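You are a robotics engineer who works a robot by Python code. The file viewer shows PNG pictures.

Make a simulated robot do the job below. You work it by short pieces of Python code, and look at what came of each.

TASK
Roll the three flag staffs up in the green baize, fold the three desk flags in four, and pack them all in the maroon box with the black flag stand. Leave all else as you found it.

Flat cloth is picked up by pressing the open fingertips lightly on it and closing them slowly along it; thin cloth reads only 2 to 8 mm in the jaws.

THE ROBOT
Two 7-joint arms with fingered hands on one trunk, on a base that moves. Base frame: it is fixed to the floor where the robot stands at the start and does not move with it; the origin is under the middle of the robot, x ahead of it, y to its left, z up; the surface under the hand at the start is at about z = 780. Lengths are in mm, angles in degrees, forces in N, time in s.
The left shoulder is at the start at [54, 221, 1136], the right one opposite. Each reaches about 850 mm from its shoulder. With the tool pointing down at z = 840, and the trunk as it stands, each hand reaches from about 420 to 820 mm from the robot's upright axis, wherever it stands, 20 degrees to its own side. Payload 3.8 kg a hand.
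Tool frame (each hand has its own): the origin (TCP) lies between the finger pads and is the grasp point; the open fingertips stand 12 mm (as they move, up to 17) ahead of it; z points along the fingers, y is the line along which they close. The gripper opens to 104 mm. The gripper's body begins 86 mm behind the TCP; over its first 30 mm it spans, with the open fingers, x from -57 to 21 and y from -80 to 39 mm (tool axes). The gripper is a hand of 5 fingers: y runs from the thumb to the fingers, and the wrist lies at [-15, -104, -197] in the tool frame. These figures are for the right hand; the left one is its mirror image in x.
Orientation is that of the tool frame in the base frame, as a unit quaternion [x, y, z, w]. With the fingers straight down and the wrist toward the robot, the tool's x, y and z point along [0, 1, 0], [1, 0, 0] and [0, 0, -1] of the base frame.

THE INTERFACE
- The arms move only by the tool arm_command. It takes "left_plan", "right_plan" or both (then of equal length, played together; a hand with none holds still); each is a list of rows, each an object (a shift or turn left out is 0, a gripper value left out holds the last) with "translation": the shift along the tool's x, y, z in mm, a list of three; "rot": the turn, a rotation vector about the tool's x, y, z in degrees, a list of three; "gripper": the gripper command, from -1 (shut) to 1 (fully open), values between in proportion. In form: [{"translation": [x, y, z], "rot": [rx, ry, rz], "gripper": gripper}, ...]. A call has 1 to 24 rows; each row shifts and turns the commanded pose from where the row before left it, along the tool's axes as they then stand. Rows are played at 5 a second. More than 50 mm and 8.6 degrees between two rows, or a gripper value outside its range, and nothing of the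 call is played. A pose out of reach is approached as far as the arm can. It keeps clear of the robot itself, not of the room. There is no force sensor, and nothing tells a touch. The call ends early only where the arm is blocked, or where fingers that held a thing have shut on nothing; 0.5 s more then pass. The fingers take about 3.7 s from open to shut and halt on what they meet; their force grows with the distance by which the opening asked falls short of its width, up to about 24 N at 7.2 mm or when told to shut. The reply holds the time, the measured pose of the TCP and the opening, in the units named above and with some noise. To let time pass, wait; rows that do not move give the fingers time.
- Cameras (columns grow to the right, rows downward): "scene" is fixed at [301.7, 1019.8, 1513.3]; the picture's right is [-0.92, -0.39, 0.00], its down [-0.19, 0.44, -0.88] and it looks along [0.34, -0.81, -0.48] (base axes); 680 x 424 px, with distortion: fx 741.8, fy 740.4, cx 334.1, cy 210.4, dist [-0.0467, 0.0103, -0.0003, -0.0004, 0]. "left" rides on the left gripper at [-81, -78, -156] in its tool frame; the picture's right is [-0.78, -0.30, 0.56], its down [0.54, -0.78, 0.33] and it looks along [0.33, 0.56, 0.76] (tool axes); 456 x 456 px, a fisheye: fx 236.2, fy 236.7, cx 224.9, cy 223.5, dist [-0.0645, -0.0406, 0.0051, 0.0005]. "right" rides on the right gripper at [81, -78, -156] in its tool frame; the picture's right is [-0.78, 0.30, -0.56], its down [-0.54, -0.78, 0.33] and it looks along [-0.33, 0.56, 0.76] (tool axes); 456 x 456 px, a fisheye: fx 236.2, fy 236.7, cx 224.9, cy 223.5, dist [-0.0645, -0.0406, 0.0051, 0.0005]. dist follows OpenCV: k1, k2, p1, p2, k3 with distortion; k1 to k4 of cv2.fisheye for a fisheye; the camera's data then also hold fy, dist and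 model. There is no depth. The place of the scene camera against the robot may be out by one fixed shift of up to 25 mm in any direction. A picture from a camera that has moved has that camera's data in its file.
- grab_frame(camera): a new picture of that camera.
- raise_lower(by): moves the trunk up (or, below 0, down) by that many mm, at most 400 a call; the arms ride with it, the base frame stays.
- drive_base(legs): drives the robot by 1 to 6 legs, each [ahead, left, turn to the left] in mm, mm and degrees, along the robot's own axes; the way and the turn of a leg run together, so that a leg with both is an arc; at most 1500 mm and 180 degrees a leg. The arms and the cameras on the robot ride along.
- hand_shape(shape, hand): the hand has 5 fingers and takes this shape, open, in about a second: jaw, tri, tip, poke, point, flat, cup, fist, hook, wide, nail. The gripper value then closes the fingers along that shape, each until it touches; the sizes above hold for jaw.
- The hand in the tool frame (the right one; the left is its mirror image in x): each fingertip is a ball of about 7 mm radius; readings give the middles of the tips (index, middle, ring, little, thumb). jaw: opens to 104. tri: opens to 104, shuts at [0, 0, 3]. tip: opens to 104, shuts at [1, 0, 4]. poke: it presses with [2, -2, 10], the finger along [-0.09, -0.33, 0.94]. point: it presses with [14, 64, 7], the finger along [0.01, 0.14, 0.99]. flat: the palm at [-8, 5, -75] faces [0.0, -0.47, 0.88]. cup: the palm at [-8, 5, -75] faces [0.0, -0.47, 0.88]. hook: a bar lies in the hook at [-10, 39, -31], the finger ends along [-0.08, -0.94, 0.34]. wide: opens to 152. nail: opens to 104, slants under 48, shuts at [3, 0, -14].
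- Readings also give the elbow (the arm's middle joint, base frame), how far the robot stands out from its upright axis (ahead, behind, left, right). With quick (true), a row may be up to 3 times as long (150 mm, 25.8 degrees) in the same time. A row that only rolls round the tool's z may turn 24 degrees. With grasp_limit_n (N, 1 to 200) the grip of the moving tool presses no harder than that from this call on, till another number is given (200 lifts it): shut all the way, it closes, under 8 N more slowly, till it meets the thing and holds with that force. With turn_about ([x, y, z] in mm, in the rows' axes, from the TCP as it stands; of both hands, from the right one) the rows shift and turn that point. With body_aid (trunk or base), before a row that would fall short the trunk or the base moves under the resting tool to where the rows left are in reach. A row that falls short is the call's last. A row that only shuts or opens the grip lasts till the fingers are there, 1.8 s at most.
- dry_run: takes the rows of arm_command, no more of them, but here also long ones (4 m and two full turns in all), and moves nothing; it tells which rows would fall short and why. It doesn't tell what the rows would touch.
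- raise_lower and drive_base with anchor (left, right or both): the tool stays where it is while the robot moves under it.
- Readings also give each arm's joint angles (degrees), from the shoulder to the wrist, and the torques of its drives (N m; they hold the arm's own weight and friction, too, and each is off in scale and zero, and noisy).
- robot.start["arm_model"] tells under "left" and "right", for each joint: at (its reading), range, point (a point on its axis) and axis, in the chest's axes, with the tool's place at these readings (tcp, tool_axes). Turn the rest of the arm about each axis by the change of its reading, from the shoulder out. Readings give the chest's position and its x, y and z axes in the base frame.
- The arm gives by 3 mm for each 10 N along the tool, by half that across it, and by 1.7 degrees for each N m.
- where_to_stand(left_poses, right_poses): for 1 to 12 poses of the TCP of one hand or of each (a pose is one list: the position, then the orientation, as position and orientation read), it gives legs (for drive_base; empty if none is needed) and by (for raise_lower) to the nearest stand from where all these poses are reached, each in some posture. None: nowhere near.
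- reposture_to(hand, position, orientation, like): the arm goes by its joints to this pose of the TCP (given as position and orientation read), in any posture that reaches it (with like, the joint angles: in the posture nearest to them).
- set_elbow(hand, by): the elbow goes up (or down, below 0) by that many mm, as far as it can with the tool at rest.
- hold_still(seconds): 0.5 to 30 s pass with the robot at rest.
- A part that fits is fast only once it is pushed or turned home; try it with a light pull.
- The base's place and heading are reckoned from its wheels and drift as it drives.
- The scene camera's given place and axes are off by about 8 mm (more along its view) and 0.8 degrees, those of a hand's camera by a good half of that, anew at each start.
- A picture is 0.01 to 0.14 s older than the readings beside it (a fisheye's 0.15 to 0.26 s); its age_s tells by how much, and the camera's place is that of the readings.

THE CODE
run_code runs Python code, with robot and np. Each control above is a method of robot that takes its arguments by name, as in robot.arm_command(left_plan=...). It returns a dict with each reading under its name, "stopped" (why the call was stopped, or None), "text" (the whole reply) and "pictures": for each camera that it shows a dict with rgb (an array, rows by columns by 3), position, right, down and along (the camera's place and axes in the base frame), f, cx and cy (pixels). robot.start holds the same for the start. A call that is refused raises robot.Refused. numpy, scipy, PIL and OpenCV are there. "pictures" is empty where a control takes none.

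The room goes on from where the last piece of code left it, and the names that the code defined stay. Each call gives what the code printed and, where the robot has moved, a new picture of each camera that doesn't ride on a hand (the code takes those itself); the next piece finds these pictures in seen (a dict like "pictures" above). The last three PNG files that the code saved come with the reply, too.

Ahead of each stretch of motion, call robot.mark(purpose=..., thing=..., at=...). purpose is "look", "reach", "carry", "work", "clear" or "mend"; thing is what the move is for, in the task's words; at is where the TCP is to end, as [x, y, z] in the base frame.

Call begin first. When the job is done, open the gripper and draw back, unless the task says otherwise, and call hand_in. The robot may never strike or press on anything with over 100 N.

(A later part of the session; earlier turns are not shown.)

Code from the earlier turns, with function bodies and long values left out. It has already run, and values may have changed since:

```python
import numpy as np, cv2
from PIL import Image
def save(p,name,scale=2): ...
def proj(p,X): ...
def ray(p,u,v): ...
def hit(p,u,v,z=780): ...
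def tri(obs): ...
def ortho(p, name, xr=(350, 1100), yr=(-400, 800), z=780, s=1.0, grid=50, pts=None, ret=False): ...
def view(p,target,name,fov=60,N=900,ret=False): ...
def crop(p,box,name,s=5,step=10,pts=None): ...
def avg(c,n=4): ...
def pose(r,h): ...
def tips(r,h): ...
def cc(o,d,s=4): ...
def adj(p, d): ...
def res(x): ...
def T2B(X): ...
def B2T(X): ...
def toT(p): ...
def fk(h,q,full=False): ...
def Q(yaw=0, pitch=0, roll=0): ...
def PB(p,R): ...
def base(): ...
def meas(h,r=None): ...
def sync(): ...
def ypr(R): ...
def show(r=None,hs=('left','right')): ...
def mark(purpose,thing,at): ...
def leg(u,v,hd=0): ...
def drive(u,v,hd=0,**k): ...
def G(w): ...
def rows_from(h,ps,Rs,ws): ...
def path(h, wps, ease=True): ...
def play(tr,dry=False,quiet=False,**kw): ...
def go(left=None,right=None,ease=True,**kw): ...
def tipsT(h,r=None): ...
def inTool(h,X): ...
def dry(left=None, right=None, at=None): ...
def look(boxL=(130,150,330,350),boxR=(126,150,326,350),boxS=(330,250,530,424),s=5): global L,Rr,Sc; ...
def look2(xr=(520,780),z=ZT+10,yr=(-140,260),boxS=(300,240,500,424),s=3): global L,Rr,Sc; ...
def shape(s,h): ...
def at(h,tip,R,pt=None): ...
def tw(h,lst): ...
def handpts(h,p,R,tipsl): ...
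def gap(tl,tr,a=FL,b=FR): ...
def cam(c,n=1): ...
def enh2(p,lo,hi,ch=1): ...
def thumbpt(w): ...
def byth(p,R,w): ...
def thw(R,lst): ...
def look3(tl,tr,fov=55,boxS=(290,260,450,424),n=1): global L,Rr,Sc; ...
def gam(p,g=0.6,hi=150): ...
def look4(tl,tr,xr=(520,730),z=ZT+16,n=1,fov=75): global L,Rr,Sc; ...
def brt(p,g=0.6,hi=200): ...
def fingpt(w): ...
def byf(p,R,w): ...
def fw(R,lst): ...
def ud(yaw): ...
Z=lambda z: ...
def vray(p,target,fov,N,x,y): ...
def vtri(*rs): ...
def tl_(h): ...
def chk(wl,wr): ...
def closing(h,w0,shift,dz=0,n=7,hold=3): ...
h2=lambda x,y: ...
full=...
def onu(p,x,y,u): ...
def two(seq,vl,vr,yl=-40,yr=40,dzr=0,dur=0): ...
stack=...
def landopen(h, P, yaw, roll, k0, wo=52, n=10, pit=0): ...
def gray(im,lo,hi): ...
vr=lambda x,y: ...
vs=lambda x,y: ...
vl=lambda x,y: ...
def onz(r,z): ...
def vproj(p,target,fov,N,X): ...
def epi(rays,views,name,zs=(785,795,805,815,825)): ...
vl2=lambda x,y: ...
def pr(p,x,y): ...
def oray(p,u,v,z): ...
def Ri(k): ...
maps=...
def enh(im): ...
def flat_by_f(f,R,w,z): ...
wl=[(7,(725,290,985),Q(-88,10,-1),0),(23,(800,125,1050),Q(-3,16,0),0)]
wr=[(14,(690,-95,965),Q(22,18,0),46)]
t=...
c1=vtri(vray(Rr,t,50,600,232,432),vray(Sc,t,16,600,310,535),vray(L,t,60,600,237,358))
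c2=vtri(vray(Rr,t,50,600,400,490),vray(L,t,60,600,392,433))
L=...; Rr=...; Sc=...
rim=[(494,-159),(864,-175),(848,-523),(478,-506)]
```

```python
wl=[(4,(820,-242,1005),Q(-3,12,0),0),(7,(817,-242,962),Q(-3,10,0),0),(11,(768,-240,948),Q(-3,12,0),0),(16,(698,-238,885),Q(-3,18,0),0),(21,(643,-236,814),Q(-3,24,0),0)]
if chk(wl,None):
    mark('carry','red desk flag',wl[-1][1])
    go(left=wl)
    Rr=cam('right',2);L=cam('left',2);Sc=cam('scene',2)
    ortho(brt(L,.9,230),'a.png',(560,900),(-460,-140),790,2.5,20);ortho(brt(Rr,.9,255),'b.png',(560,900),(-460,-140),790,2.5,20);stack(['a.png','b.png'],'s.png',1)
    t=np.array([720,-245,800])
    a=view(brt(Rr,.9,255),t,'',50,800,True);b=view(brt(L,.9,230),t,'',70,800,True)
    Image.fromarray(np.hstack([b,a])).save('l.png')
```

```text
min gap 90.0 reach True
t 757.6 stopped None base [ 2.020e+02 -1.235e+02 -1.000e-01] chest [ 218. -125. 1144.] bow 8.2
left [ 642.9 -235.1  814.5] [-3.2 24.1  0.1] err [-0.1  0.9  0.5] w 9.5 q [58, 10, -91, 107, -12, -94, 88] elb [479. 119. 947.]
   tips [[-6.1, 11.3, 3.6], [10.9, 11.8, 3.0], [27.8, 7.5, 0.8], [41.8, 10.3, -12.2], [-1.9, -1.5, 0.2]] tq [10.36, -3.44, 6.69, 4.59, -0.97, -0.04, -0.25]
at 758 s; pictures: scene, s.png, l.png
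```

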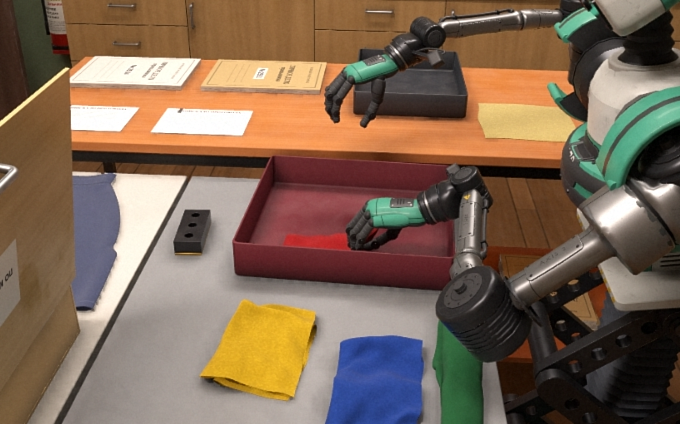

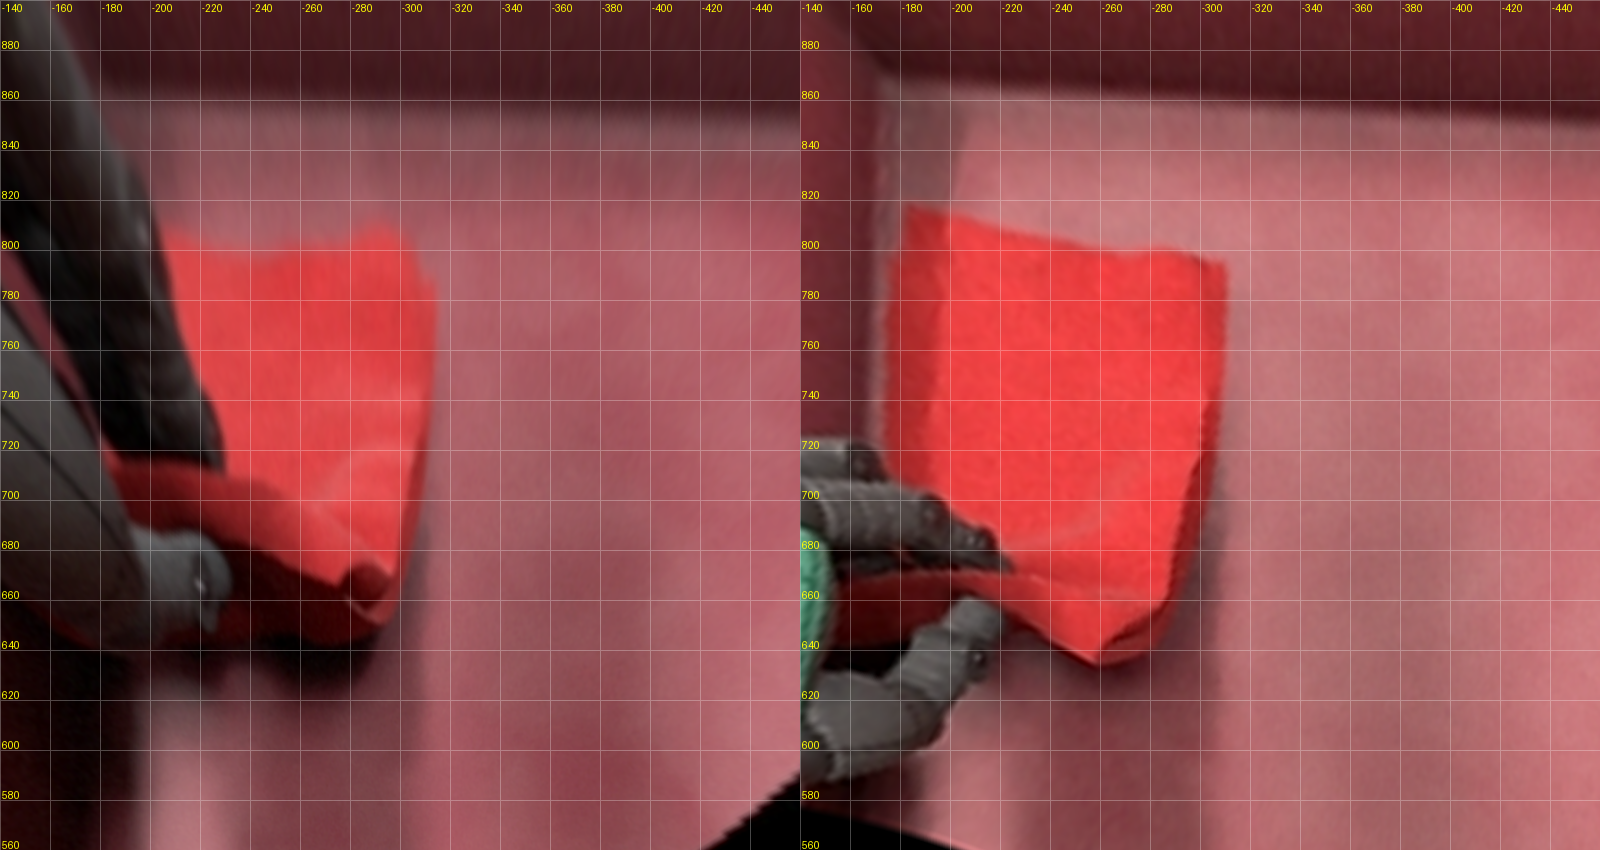

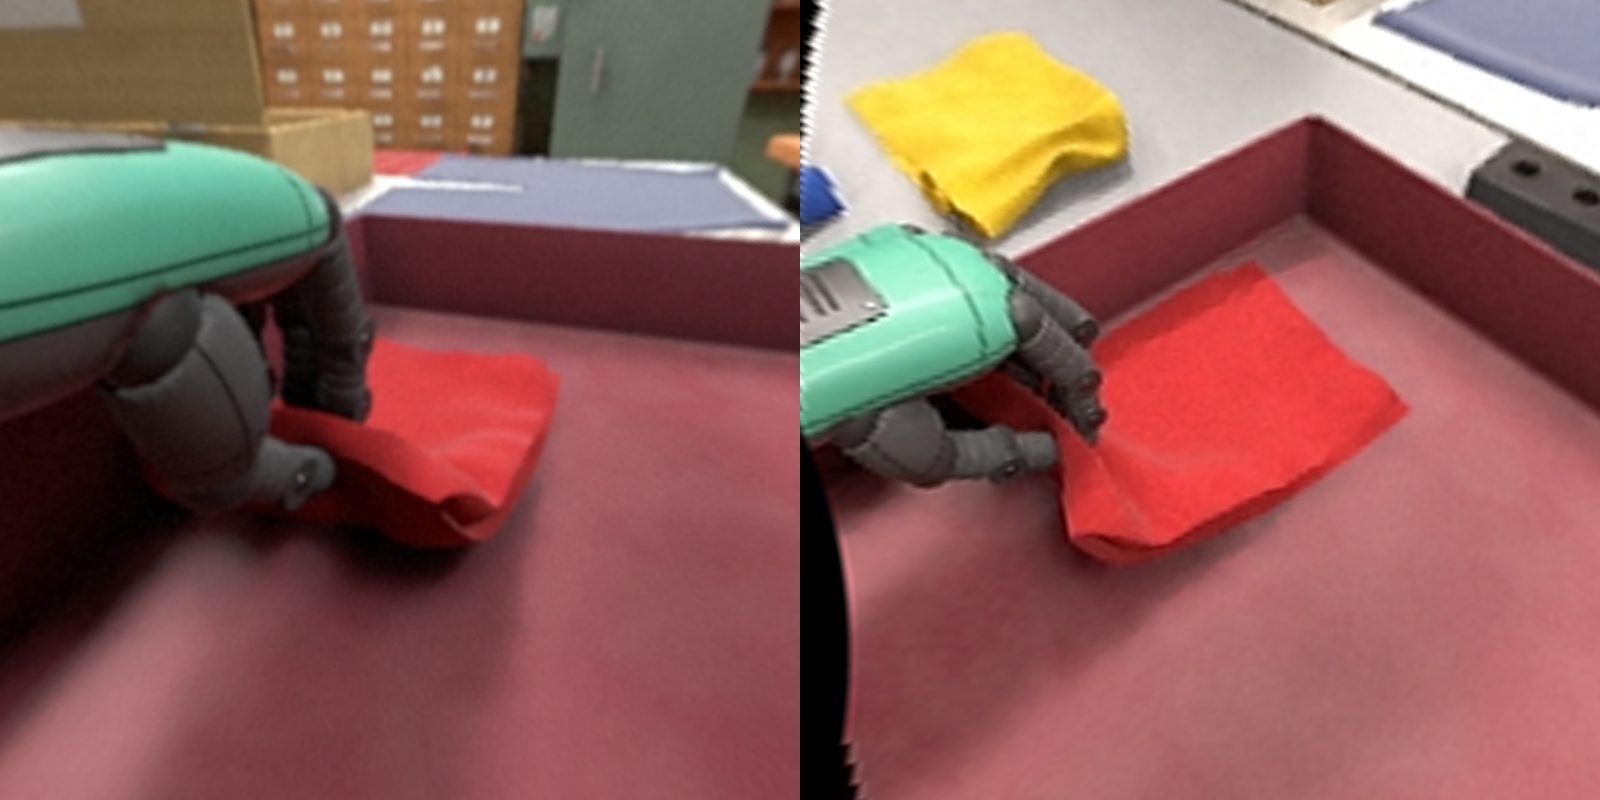

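```python
wl=[(6,(624,-236,817),Q(-3,24,0),40),(9,(612,-236,850),Q(-3,22,0),46),(13,(625,-190,925),Q(-8,18,0),46),(24,(660,230,945),Q(-35,18,0),46)]
wr=[(11,(690,-455,965),Q(24,18,0),46),(20,(760,-230,935),Q(62,12,0),56),(27,(785,-62,880),Q(86,6,0),66)]
if chk(wl,wr):
    mark('reach','yellow desk flag',wr[-1][1])
    go(left=wl,right=wr)
    Rr=cam('right',2);L=cam('left',2);Sc=cam('scene',2)
    ortho(brt(L,.9,230),'a.png',(520,900),(-140,240),795,2,20);ortho(brt(Rr,1.,255),'b.png',(520,900),(-140,240),795,2,20);stack(['a.png','b.png'],'s.png',1)
    t=np.array([785,0,800])
    a=view(brt(Rr,1.1,255),t,'',60,800,True);b=view(brt(L,.9,230),t,'',36,800,True)
    Image.fromarray(np.hstack([b,a])).save('l.png')
```

```text
min gap 123.0 reach left hand would fall short: row 16, 17 (row 16: joint 4 at its end (1 is at the shoulder); short by 48.0 mm and 3.0 degrees; another posture of the arm reaches the last pose; with body_aid the robot looks for a place from which the rows are in reach)
left fingertips at the last pose, as now bent (base frame): [[557.0, 424.0, 945.0], [562.0, 441.0, 946.0], [562.0, 458.0, 947.0], [564.0, 473.0, 960.0], [545.0, 432.0, 944.0]]
right fingertips at the last pose, as now bent (base frame): [[748.0, 227
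at 758 s; pictures: scene
```

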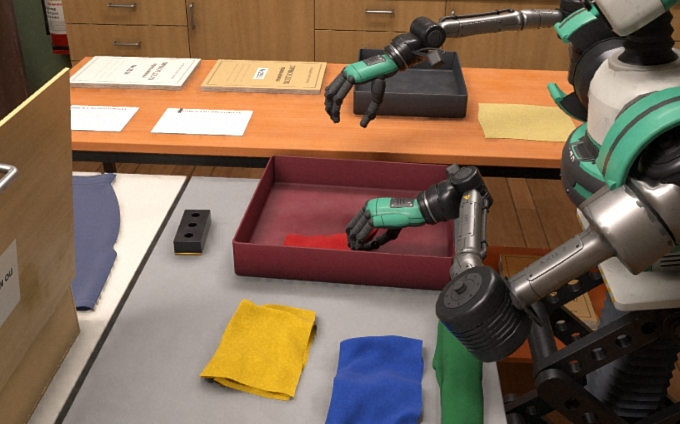

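```python
wl=[(6,(624,-236,817),Q(-3,24,0),40),(9,(614,-236,850),Q(-3,22,0),46),(13,(665,-185,925),Q(-8,16,0),46),(18,(715,10,945),Q(-22,15,0),46),(24,(700,240,945),Q(-42,18,0),46)]
if chk(wl,wr):
    mark('reach','yellow desk flag',wr[-1][1])
    go(left=wl,right=wr)
    Rr=cam('right',2);L=cam('left',2);Sc=cam('scene',2)
    ortho(brt(L,.9,230),'a.png',(520,900),(-140,240),795,2,20);ortho(brt(Rr,1.,255),'b.png',(520,900),(-140,240),795,2,20);stack(['a.png','b.png'],'s.png',1)
    t=np.array([785,0,800])
    a=view(brt(Rr,1.1,255),t,'',60,800,True);b=view(brt(L,.9,230),t,'',36,800,True)
    Image.fromarray(np.hstack([b,a])).save('l.png')
```

```text
min gap 116.0 reach True
t 764.9 stopped None base [ 2.020e+02 -1.235e+02 -1.000e-01] chest [ 218. -124. 1144.] bow 8.2
left [698.9 241.3 944.7] [-41.8  18.1  -0. ] err [-1.1  1.3 -0.3] w 45.2 q [54, 96, -54, 105, 135, -38, -56] elb [ 266.  389. 1154.]
   tips [[-6.4, 29.7, 3.5], [10.4, 29.4, 4.0], [28.0, 30.0, -0.4], [42.7, 31.5, -12.9], [0.1, -31.2, 3.3]] tq [6.93, 9.15, 8.48, -0.33, 0.56, 0.46, -0.24]
right [784.8 -60.8 878.7] [86.1  6.   0. ] err [-0.2  1.2 -1.3] w 66.0 q [90, 17, -88, 62, 116, -55, -52] elb [ 543. -401. 1095.]
   tips [[6.9, 39.9, 3.6], [-10.8, 40.2, 3.6], [-28.7, 40.8, 0.1], [-42.5, 41.6, -12.9], [0.1, -41.1, 2.6]] tq [17.08, 0.38, 7.74, 0.35, 0.69, 0.64, -0.1]
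at 765 s; pictures: scene, s.png, l.png
```

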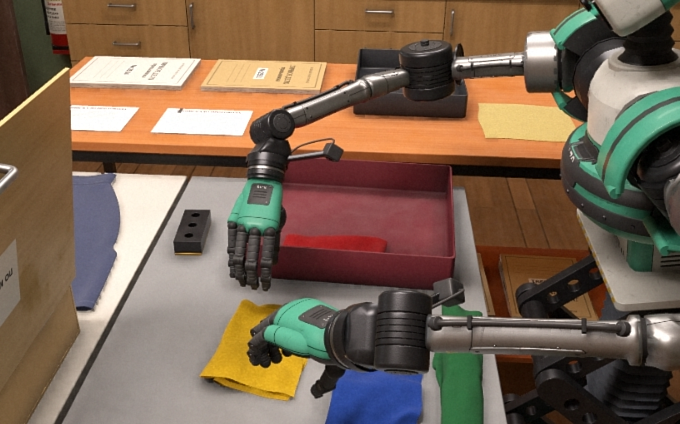

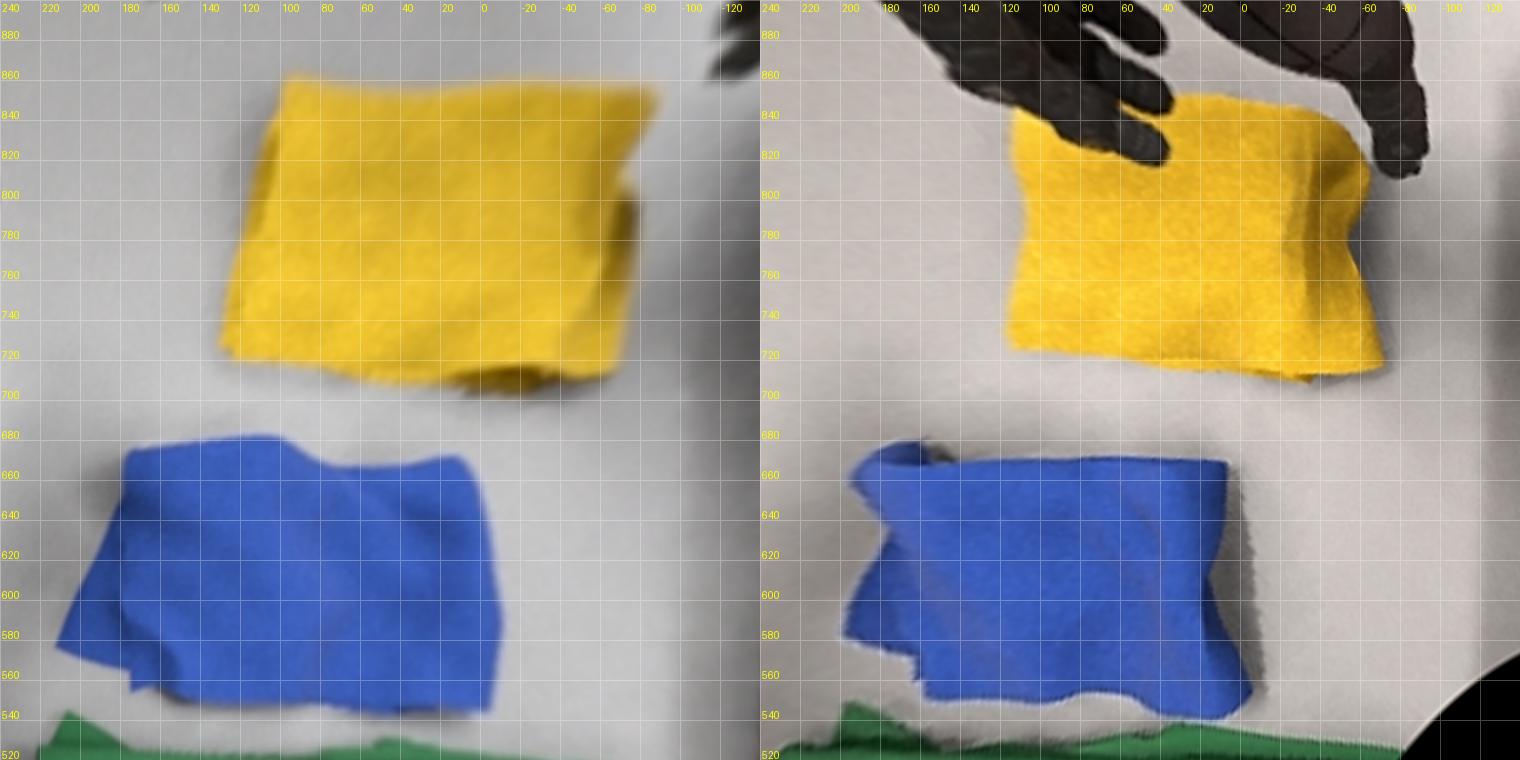

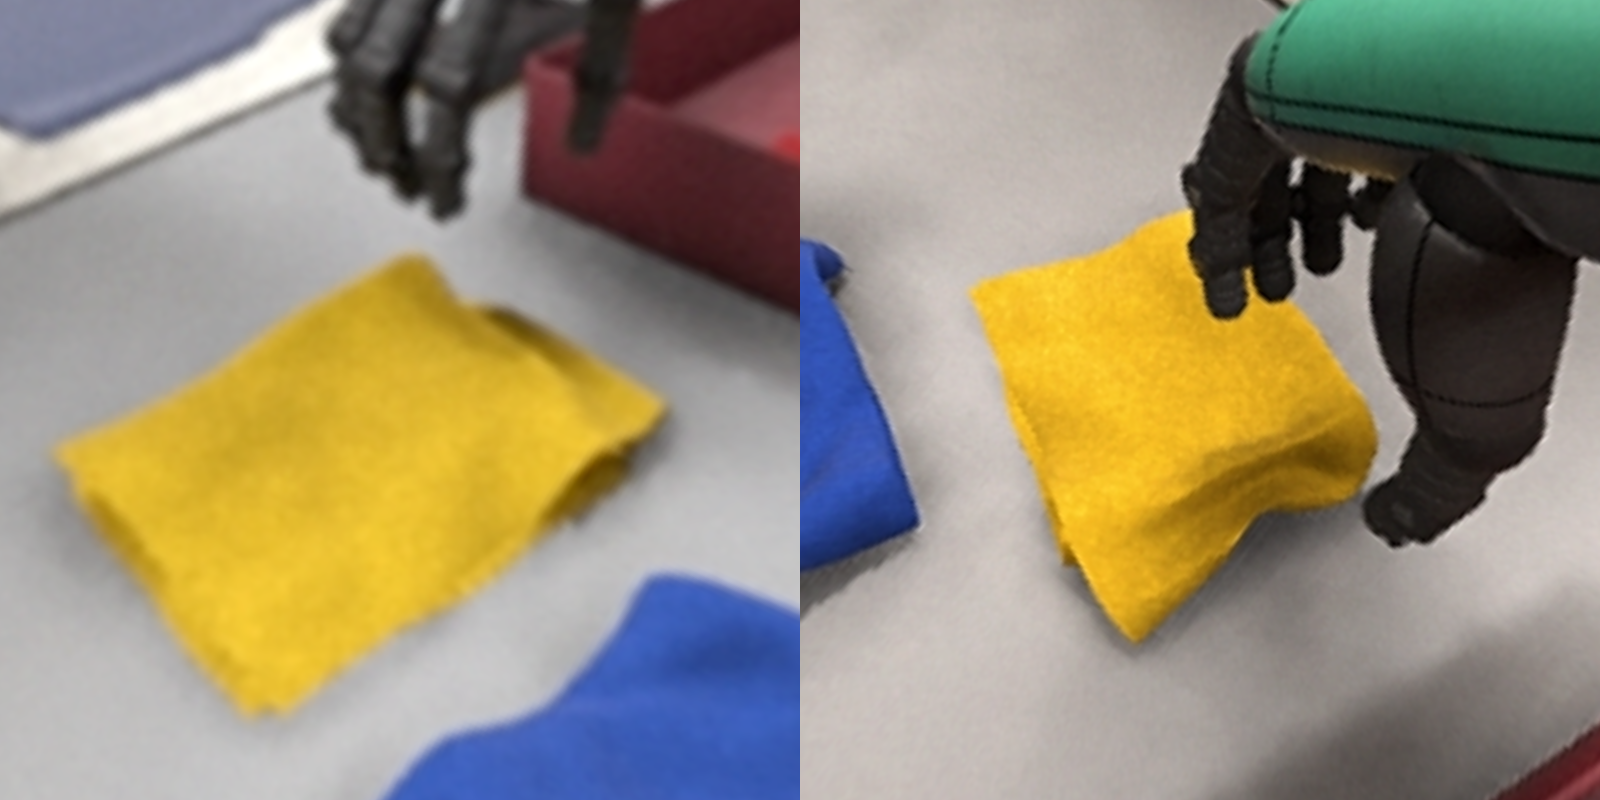

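```python
RRr=Q(86,4,1);fp=np.array([784,-10,0.])
wr=[(5,flat_by_f(fp,RRr,60,828),RRr,60),(9,flat_by_f(fp,RRr,58,795),RRr,58)]
print(wr[-1][1])
if chk(None,wr):
    go(right=wr)
    L=cam('left',2);Rr=cam('right',2)
    tt=meas('right')[0]
    a=view(brt(Rr,1.1,255),tt,'',60,800,True);b=view(brt(L,.8,230),tt,'',30,800,True)
    Image.fromarray(np.hstack([b,a])).save('l.png')
```

```text
[781.50776065 -46.59140706 795.        ]
min gap 235.0 reach True
t 767.1 stopped None base [ 2.019e+02 -1.235e+02 -1.000e-01] chest [ 216. -124. 1144.] bow 8.1
right [782.4 -45.5 800. ] [85.8  3.8  1. ] err [0.9 1.1 5. ] w 58.2 q [82, 9, -88, 51, 113, -53, -57] elb [ 539. -361. 1057.]
   tips [[5.9, 35.3, 3.7], [-11.0, 35.4, 3.2], [-26.5, 37.1, -0.2], [-42.1, 38.2, -11.4], [0.6, -37.2, 3.3]] tq [11.39, -0.07, 1.9, -0.81, -0.3, 0.09, -0.24]
at 767 s; pictures: scene, l.png
```

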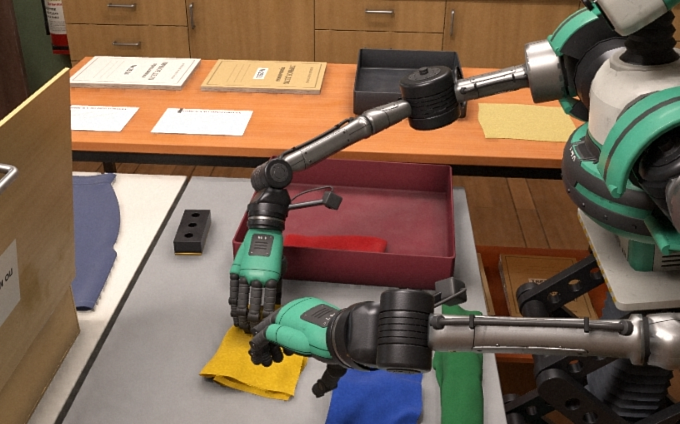

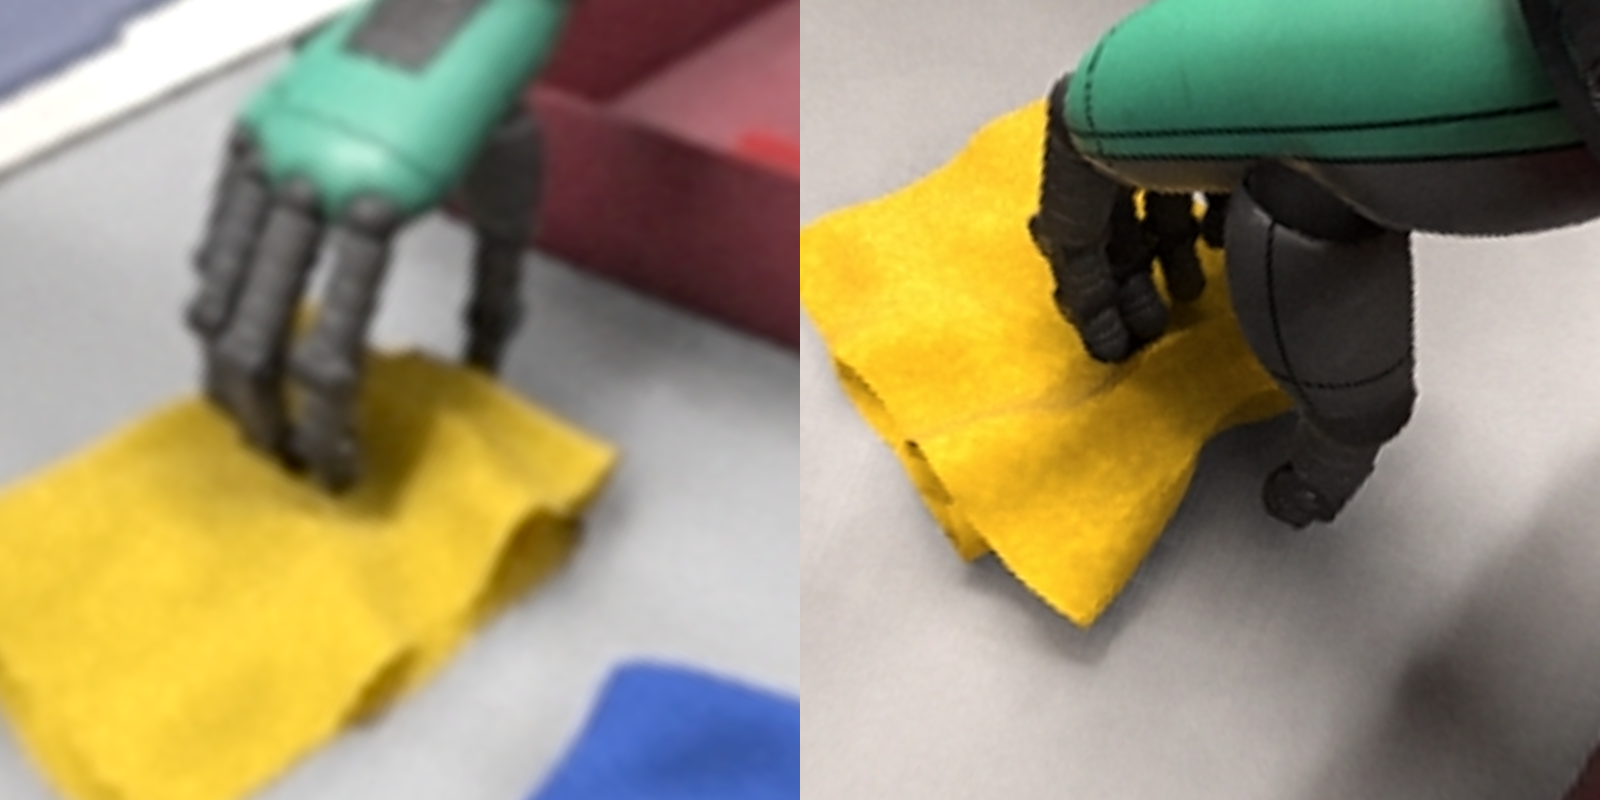

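```python
wr=[(1,flat_by_f(fp,RRr,56,797.5),RRr,56),(11,flat_by_f(fp,RRr,22,796.5),RRr,22)]
go(right=wr,ease=False)
L=cam('left',2);Rr=cam('right',2)
tt=meas('right')[0]
a=view(brt(Rr,1.1,255),tt,'',60,800,True);b=view(brt(L,.8,230),tt,'',30,800,True)
Image.fromarray(np.hstack([b,a])).save('l.png')
```

```text
t 769.8 stopped None base [ 2.019e+02 -1.235e+02 -1.000e-01] chest [ 217. -124. 1144.] bow 8.2
right [784.  -27.7 797.5] [85.9  4.1  1. ] err [1.2 1.  1. ] w 18.5 q [83, 6, -90, 48, 114, -52, -58] elb [ 540. -344. 1058.]
   tips [[5.5, 13.3, 3.0], [-11.5, 14.6, 2.4], [-26.7, 12.7, 0.1], [-42.5, 14.7, -11.9], [1.6, -9.4, 1.5]] tq [13.64, -0.82, 3.96, -0.01, 0.1, 0.25, -0.17]
at 770 s; pictures: scene, l.png
```

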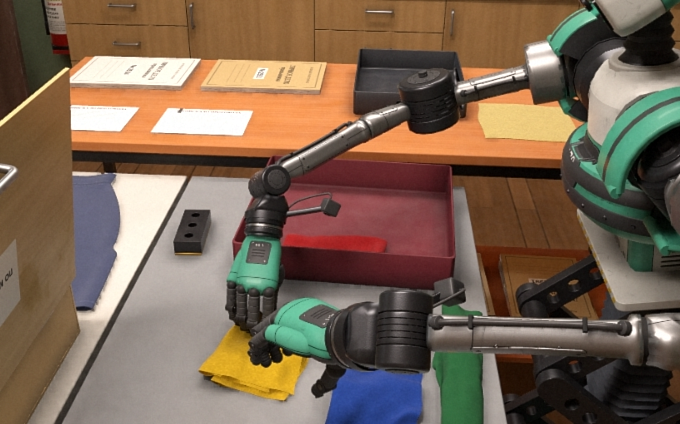

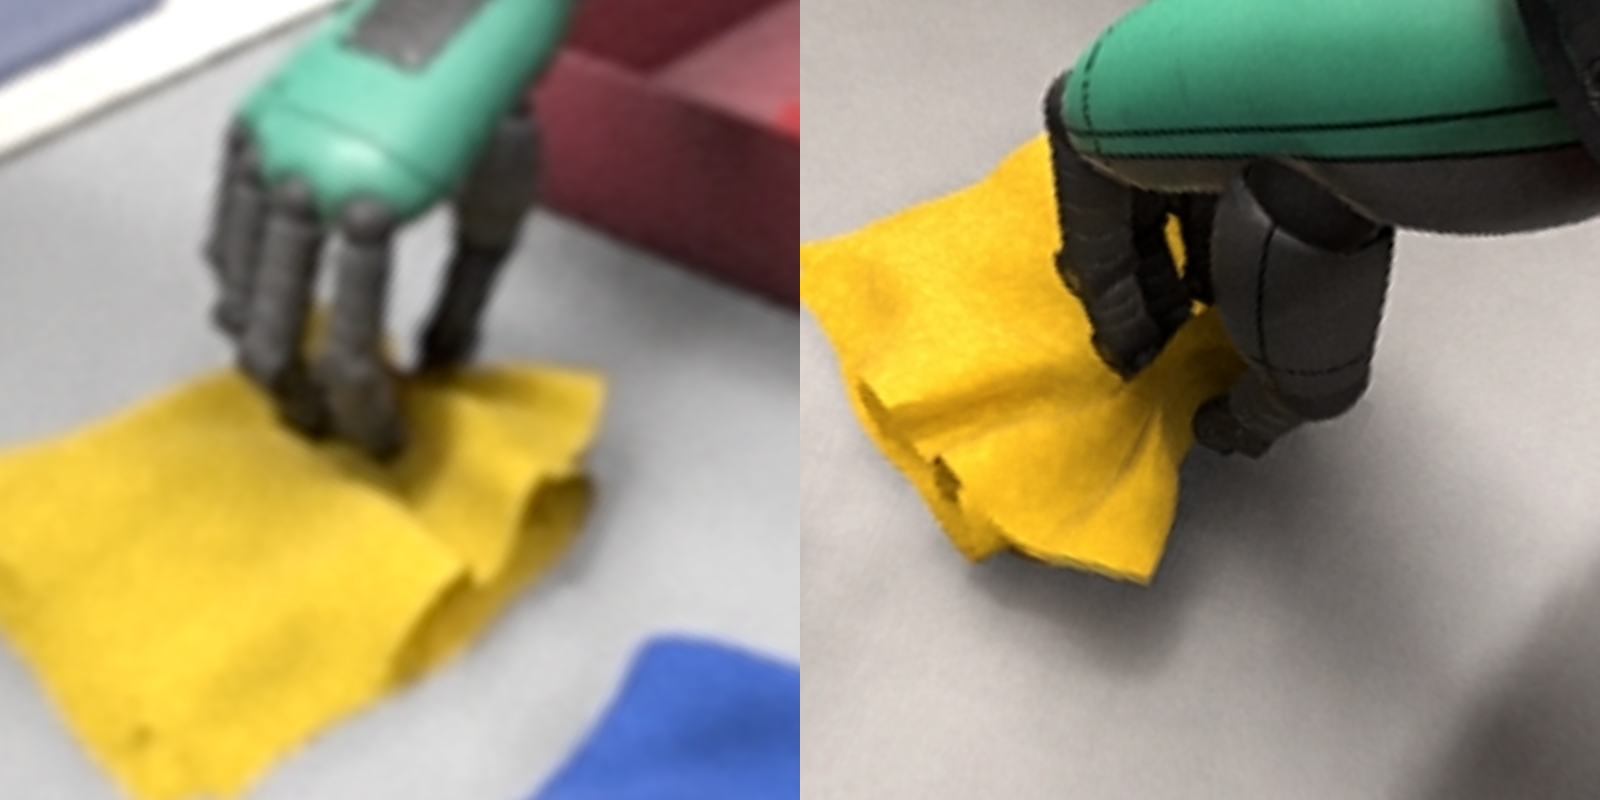

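```python
p=flat_by_f(fp+[0,-3,0],RRr,8,795.5)
go(right=[(4,p,RRr,6),(6,p,RRr,0)],ease=False,grasp_limit_n=18)
mark('carry','yellow desk flag',(825,-365,960))
go(right=[(3,p+[0,2,17],RRr,0),(8,p+[1,22,78],Q(86,8,1),0)])
L=cam('left',2);Rr=cam('right',2)
tt=meas('right')[0]-Z(30)
a=view(brt(Rr,1.1,255),tt,'',60,800,True);b=view(brt(L,.8,230),tt,'',34,800,True)
Image.fromarray(np.hstack([b,a])).save('l.png')
```

```text
t 772.1 stopped None base [ 2.020e+02 -1.235e+02 -1.000e-01] chest [ 217. -125. 1144.] bow 8.2
right [784.6 -23.  797.6] [85.9  4.2  0.8] err [1.3 1.7 2.1] w 9.4 q [83, 4, -90, 46, 114, -52, -58] elb [ 540. -338. 1058.]
   tips [[5.8, 8.7, 3.9], [-11.3, 11.1, 3.1], [-27.7, 8.6, -0.3], [-43.3, 8.5, -12.0], [0.4, -7.1, 1.4]] tq [12.88, -0.67, 2.91, 0.57, 0.02, 0.03, -0.1]
t 774.7 stopped None base [ 2.020e+02 -1.235e+02 -1.000e-01] chest [ 218. -124. 1144.] bow 8.2
right [785.4  -1.3 871.7] [86.   7.5  1. ] err [ 1.2  1.4 -1.8] w 7.3 q [88, 6, -87, 52, 116, -54, -53] elb [ 547. -346. 1088.]
   tips [[7.1, 8.7, 3.6], [-11.5, 9.8, 2.8], [-27.8, 6.8, 1.1], [-42.8, 7.8, -11.7], [0.5, -5.9, 0.9]] tq [17.9, -0.75, 6.75, 0.25, 0.69, 0.55, -0.08]
at 775 s; pictures: scene, l.png
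```

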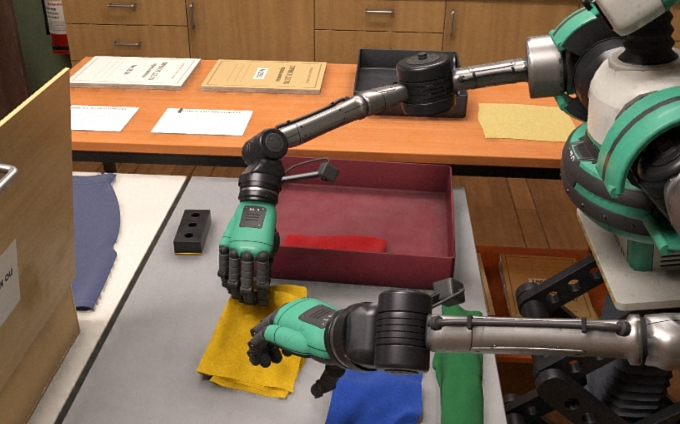

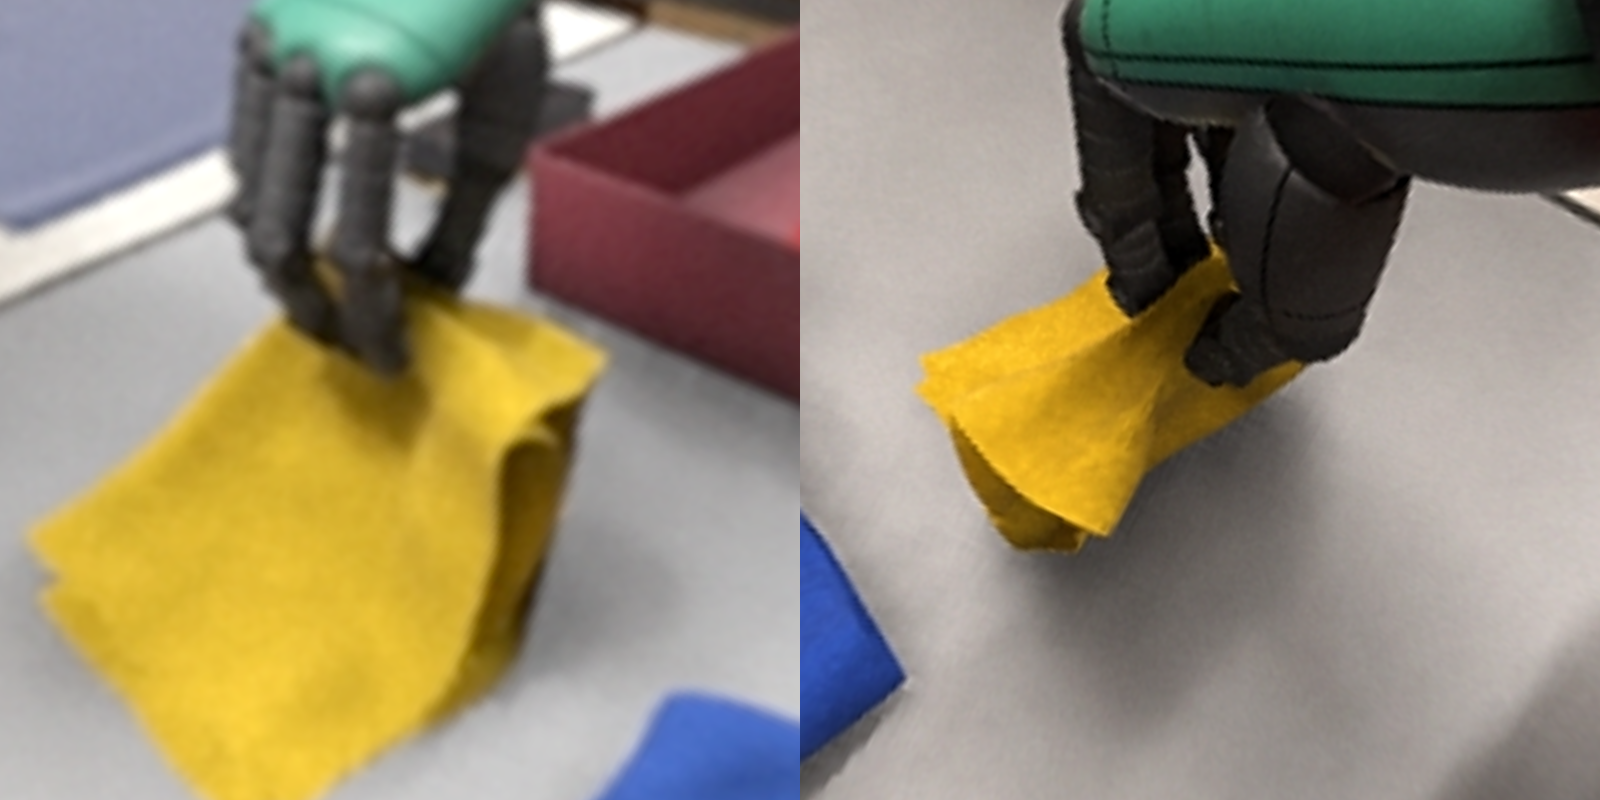

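```python
wr=[(7,(787,25,985),Q(84,10,1),0),(13,(790,-60,1050),Q(55,13,0),0),(25,(812,-364,1035),Q(-3,14,0),0)]
wl=[(13,(700,240,945),Q(-42,18,0),46),(25,(690,110,955),Q(-50,18,0),46)]
if chk(None,wr):
    go(right=wr)
    Rr=cam('right',2);L=cam('left',2);Sc=cam('scene',2)
    t=meas('right')[0]-Z(85)
    a=view(brt(Rr,1.,255),t,'',60,600,True);b=view(brt(L,.9,230),t,'',26,600,True);c=view(brt(Sc,.8,230),t,'',13,600,True)
    Image.fromarray(np.hstack([b,a,c])).save('l2.png')
```

```text
min gap 174.0 reach True
t 780.8 stopped None base [ 2.020e+02 -1.235e+02 -1.000e-01] chest [ 218. -125. 1144.] bow 8.2
right [ 812.6 -362.9 1034.9] [-2.7 13.8 -0.2] err [ 0.6  1.1 -0.1] w 3.6 q [126, 60, -112, 108, 60, -58, 62] elb [ 413. -585. 1206.]
   tips [[4.9, 9.5, 4.1], [-10.2, 10.1, 2.4], [-28.4, 6.3, 1.3], [-43.1, 6.0, -11.4], [-1.0, -5.0, 1.6]] tq [12.42, -2.19, 8.73, -2.8, -0.62, 0.56, -0.13]
at 782 s; pictures: scene, l2.png
```

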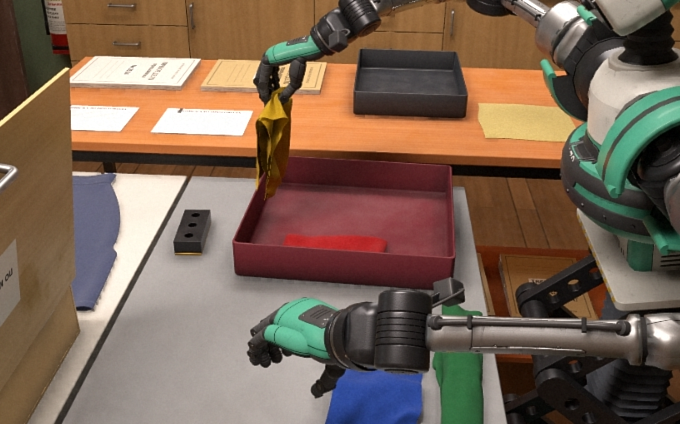

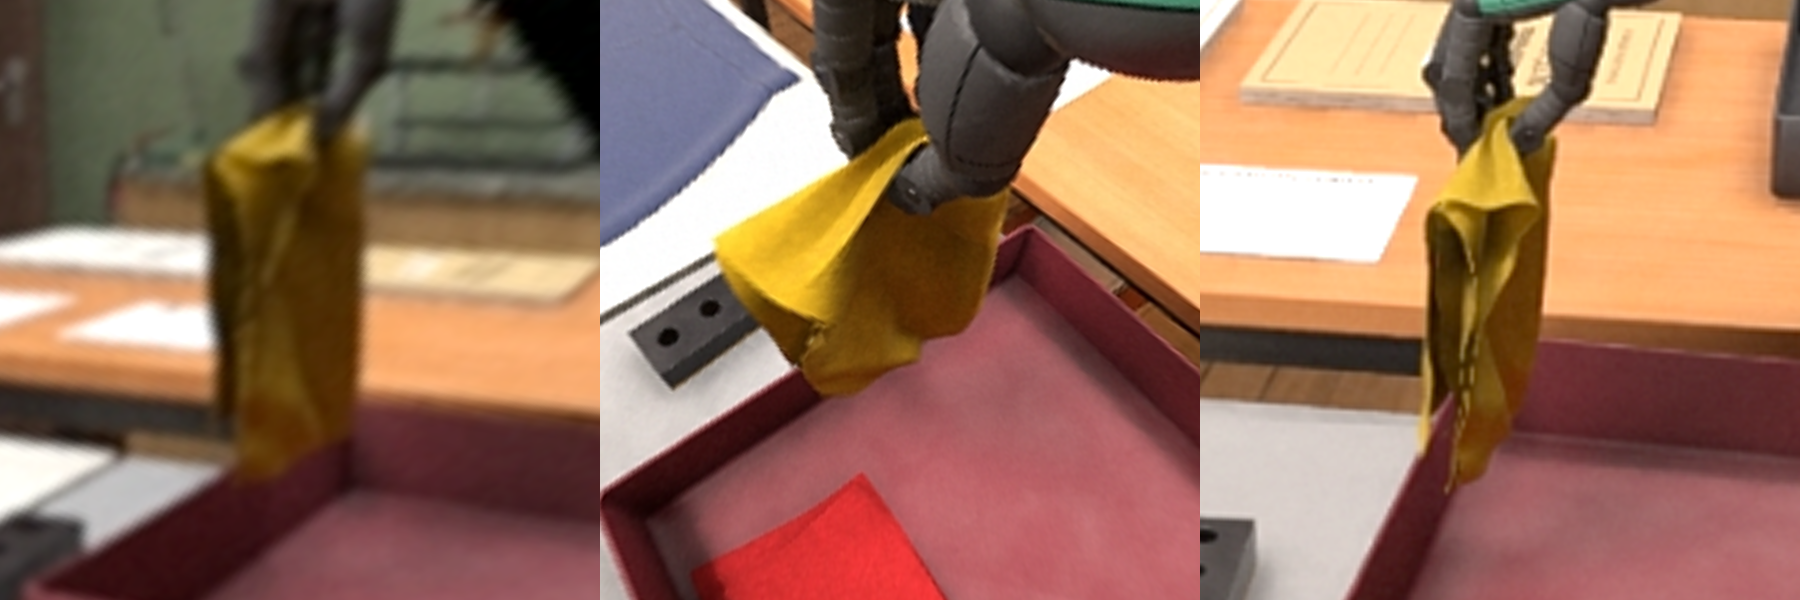

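```python
print(vtri(vray(Rr,t,60,600,222,395),vray(Sc,t,13,600,252,490),vray(L,t,26,600,255,480)))
print(vtri(vray(Rr,t,60,600,375,325),vray(Sc,t,13,600,325,405),vray(L,t,26,600,350,435)))
r=vray(Sc,t,13,600,222,458);print([ (r[0]+r[1]*(v-r[0][1])/r[1][1]).round(0).tolist() for v in (-300,-320,-340)])
print(vtri(vray(Rr,t,60,600,115,240),vray(Sc,t,13,600,228,208),vray(L,t,26,600,212,160)))
```

```text
(array([ 827. , -316.9,  861.6]), [np.float64(4.3), np.float64(4.1), np.float64(7.9)])
(array([ 807.3, -425.6,  858.5]), [np.float64(0.2), np.float64(0.9), np.float64(1.0)])
[[843.0, -300.0, 886.0], [847.0, -320.0, 875.0], [851.0, -340.0, 865.0]]
(array([ 835.5, -299.2, 1026.7]), [np.float64(0.7), np.float64(3.0), np.float64(3.3)])
at 782 s; pictures: none, as the robot has not moved
```

```python
wr=[(3,(810,-367,995),Q(-3,12,0),0),(6,(806,-367,955),Q(-3,10,0),0),(10,(760,-365,942),Q(-3,12,0),0),(15,(692,-362,882),Q(-3,18,0),0),(20,(640,-360,816),Q(-3,24,0),0)]
if chk(None,wr):
    mark('carry','yellow desk flag',wr[-1][1])
    go(right=wr)
    Rr=cam('right',2);L=cam('left',2);Sc=cam('scene',2)
    t=np.array([720,-360,800])
    a=view(brt(Rr,.9,255),t,'',70,800,True);b=view(brt(Sc,.9,230),t,'',14,800,True)
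    Image.fromarray(np.hstack([b,a])).save('l.png')
```

```text
min gap 477.0 reach True
t 786.4 stopped None base [ 2.020e+02 -1.235e+02 -1.000e-01] chest [ 218. -124. 1143.] bow 8.2
right [ 640.4 -358.4  816.3] [-3.1 23.7  0.1] err [0.4 1.6 0.3] w 3.6 q [91, 78, -125, 138, -14, -63, 106] elb [ 339. -626. 1110.]
   tips [[4.9, 9.5, 4.1], [-10.2, 10.1, 2.4], [-28.4, 6.3, 1.3], [-43.1, 6.0, -11.4], [-1.0, -5.0, 1.6]] tq [7.16, 1.79, 5.66, 2.2, -0.79, -0.15, -0.13]
at 786 s; pictures: scene, l.png
```

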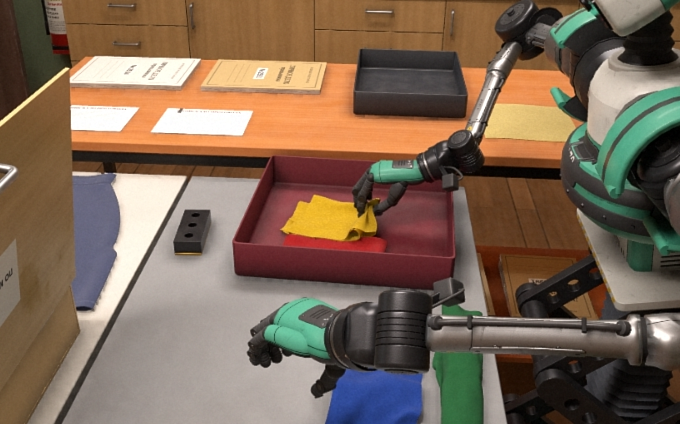

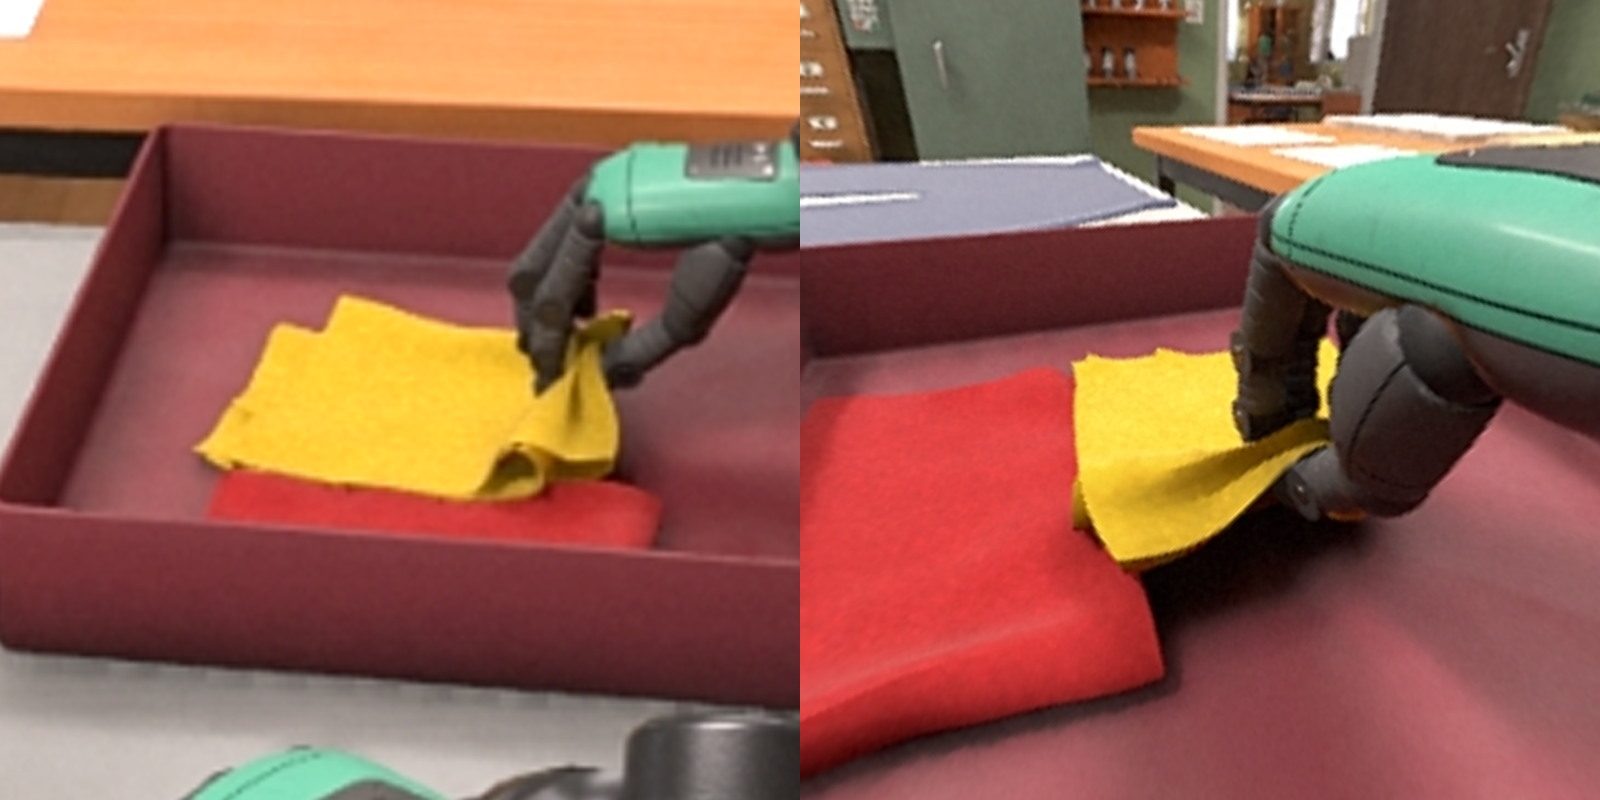

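```python
wr=[(2,(633,-360,815),Q(-3,24,0),0),(8,(616,-360,819),Q(-3,22,0),40),(11,(618,-358,855),Q(-2,18,0),46),(17,(700,-335,935),Q(25,8,0),52)]
if chk(None,wr):
    mark('clear','yellow desk flag',wr[-1][1])
    go(right=wr)
    Rr=cam('right',2);Sc=cam('scene',2)
    ortho(brt(Sc,.9,230),'a.png',(560,900),(-500,-140),795,2.4,20);ortho(brt(Rr,.9,255),'b.png',(560,900),(-500,-140),795,2.4,20);stack(['a.png','b.png'],'s.png',1)
    t=np.array([720,-330,800])
    a=view(brt(Rr,.9,255),t,'',66,800,True);b=view(brt(Sc,.9,230),t,'',13,800,True)
    Image.fromarray(np.hstack([b,a])).save('l.png')
```

```text
min gap 494.0 reach right hand would fall short: row 10, 11 (row 10: joint 4 at its end (1 is at the shoulder); short by 12.0 mm and 1.0 degrees; another posture of the arm reaches the last pose; with body_aid the robot looks for a place from which the rows are in reach)
right fingertips at the last pose, as now bent (base frame): [[775.0, -76.0, 932.0], [785.0, -86.0, 933.0], [795.0, -102.0, 935.0], [804.0, -114.0, 948.0], [768.0, -90.0, 932.0]]
at 786 s; pictures: scene
```

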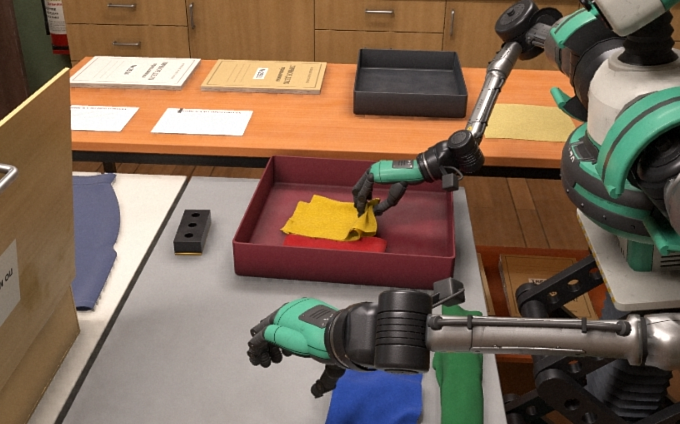

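```python
wr=[(2,(633,-360,815),Q(-3,22,0),0),(8,(617,-360,818),Q(-2,15,0),40),(11,(626,-358,855),Q(4,6,0),46),(17,(700,-335,935),Q(28,6,0),52)]
if chk(None,wr):
    mark('clear','yellow desk flag',wr[-1][1])
    go(right=wr)
    Rr=cam('right',2);Sc=cam('scene',2)
    ortho(brt(Sc,.9,230),'a.png',(560,900),(-500,-140),795,2.4,20);ortho(brt(Rr,.9,255),'b.png',(560,900),(-500,-140),795,2.4,20);stack(['a.png','b.png'],'s.png',1)
    t=np.array([720,-330,800])
    a=view(brt(Rr,.9,255),t,'',66,800,True);b=view(brt(Sc,.9,230),t,'',13,800,True)
    Image.fromarray(np.hstack([b,a])).save('l.png')
```

```text
min gap 498.0 reach True
t 790.5 stopped None base [ 2.020e+02 -1.235e+02 -1.000e-01] chest [ 218. -124. 1143.] bow 8.2
right [ 700.5 -333.6  934.9] [28.1  5.9  0.1] err [ 0.5  1.4 -0.1] w 51.5 q [111, 77, -107, 124, 72, -45, 27] elb [ 353. -623. 1150.]
   tips [[5.6, 32.4, 3.8], [-10.7, 33.9, 3.7], [-27.7, 32.8, -0.2], [-42.0, 35.3, -12.5], [0.0, -33.8, 3.0]] tq [9.11, -0.61, 8.2, -0.92, -0.29, 0.71, -0.06]
at 790 s; pictures: scene, s.png, l.png
```

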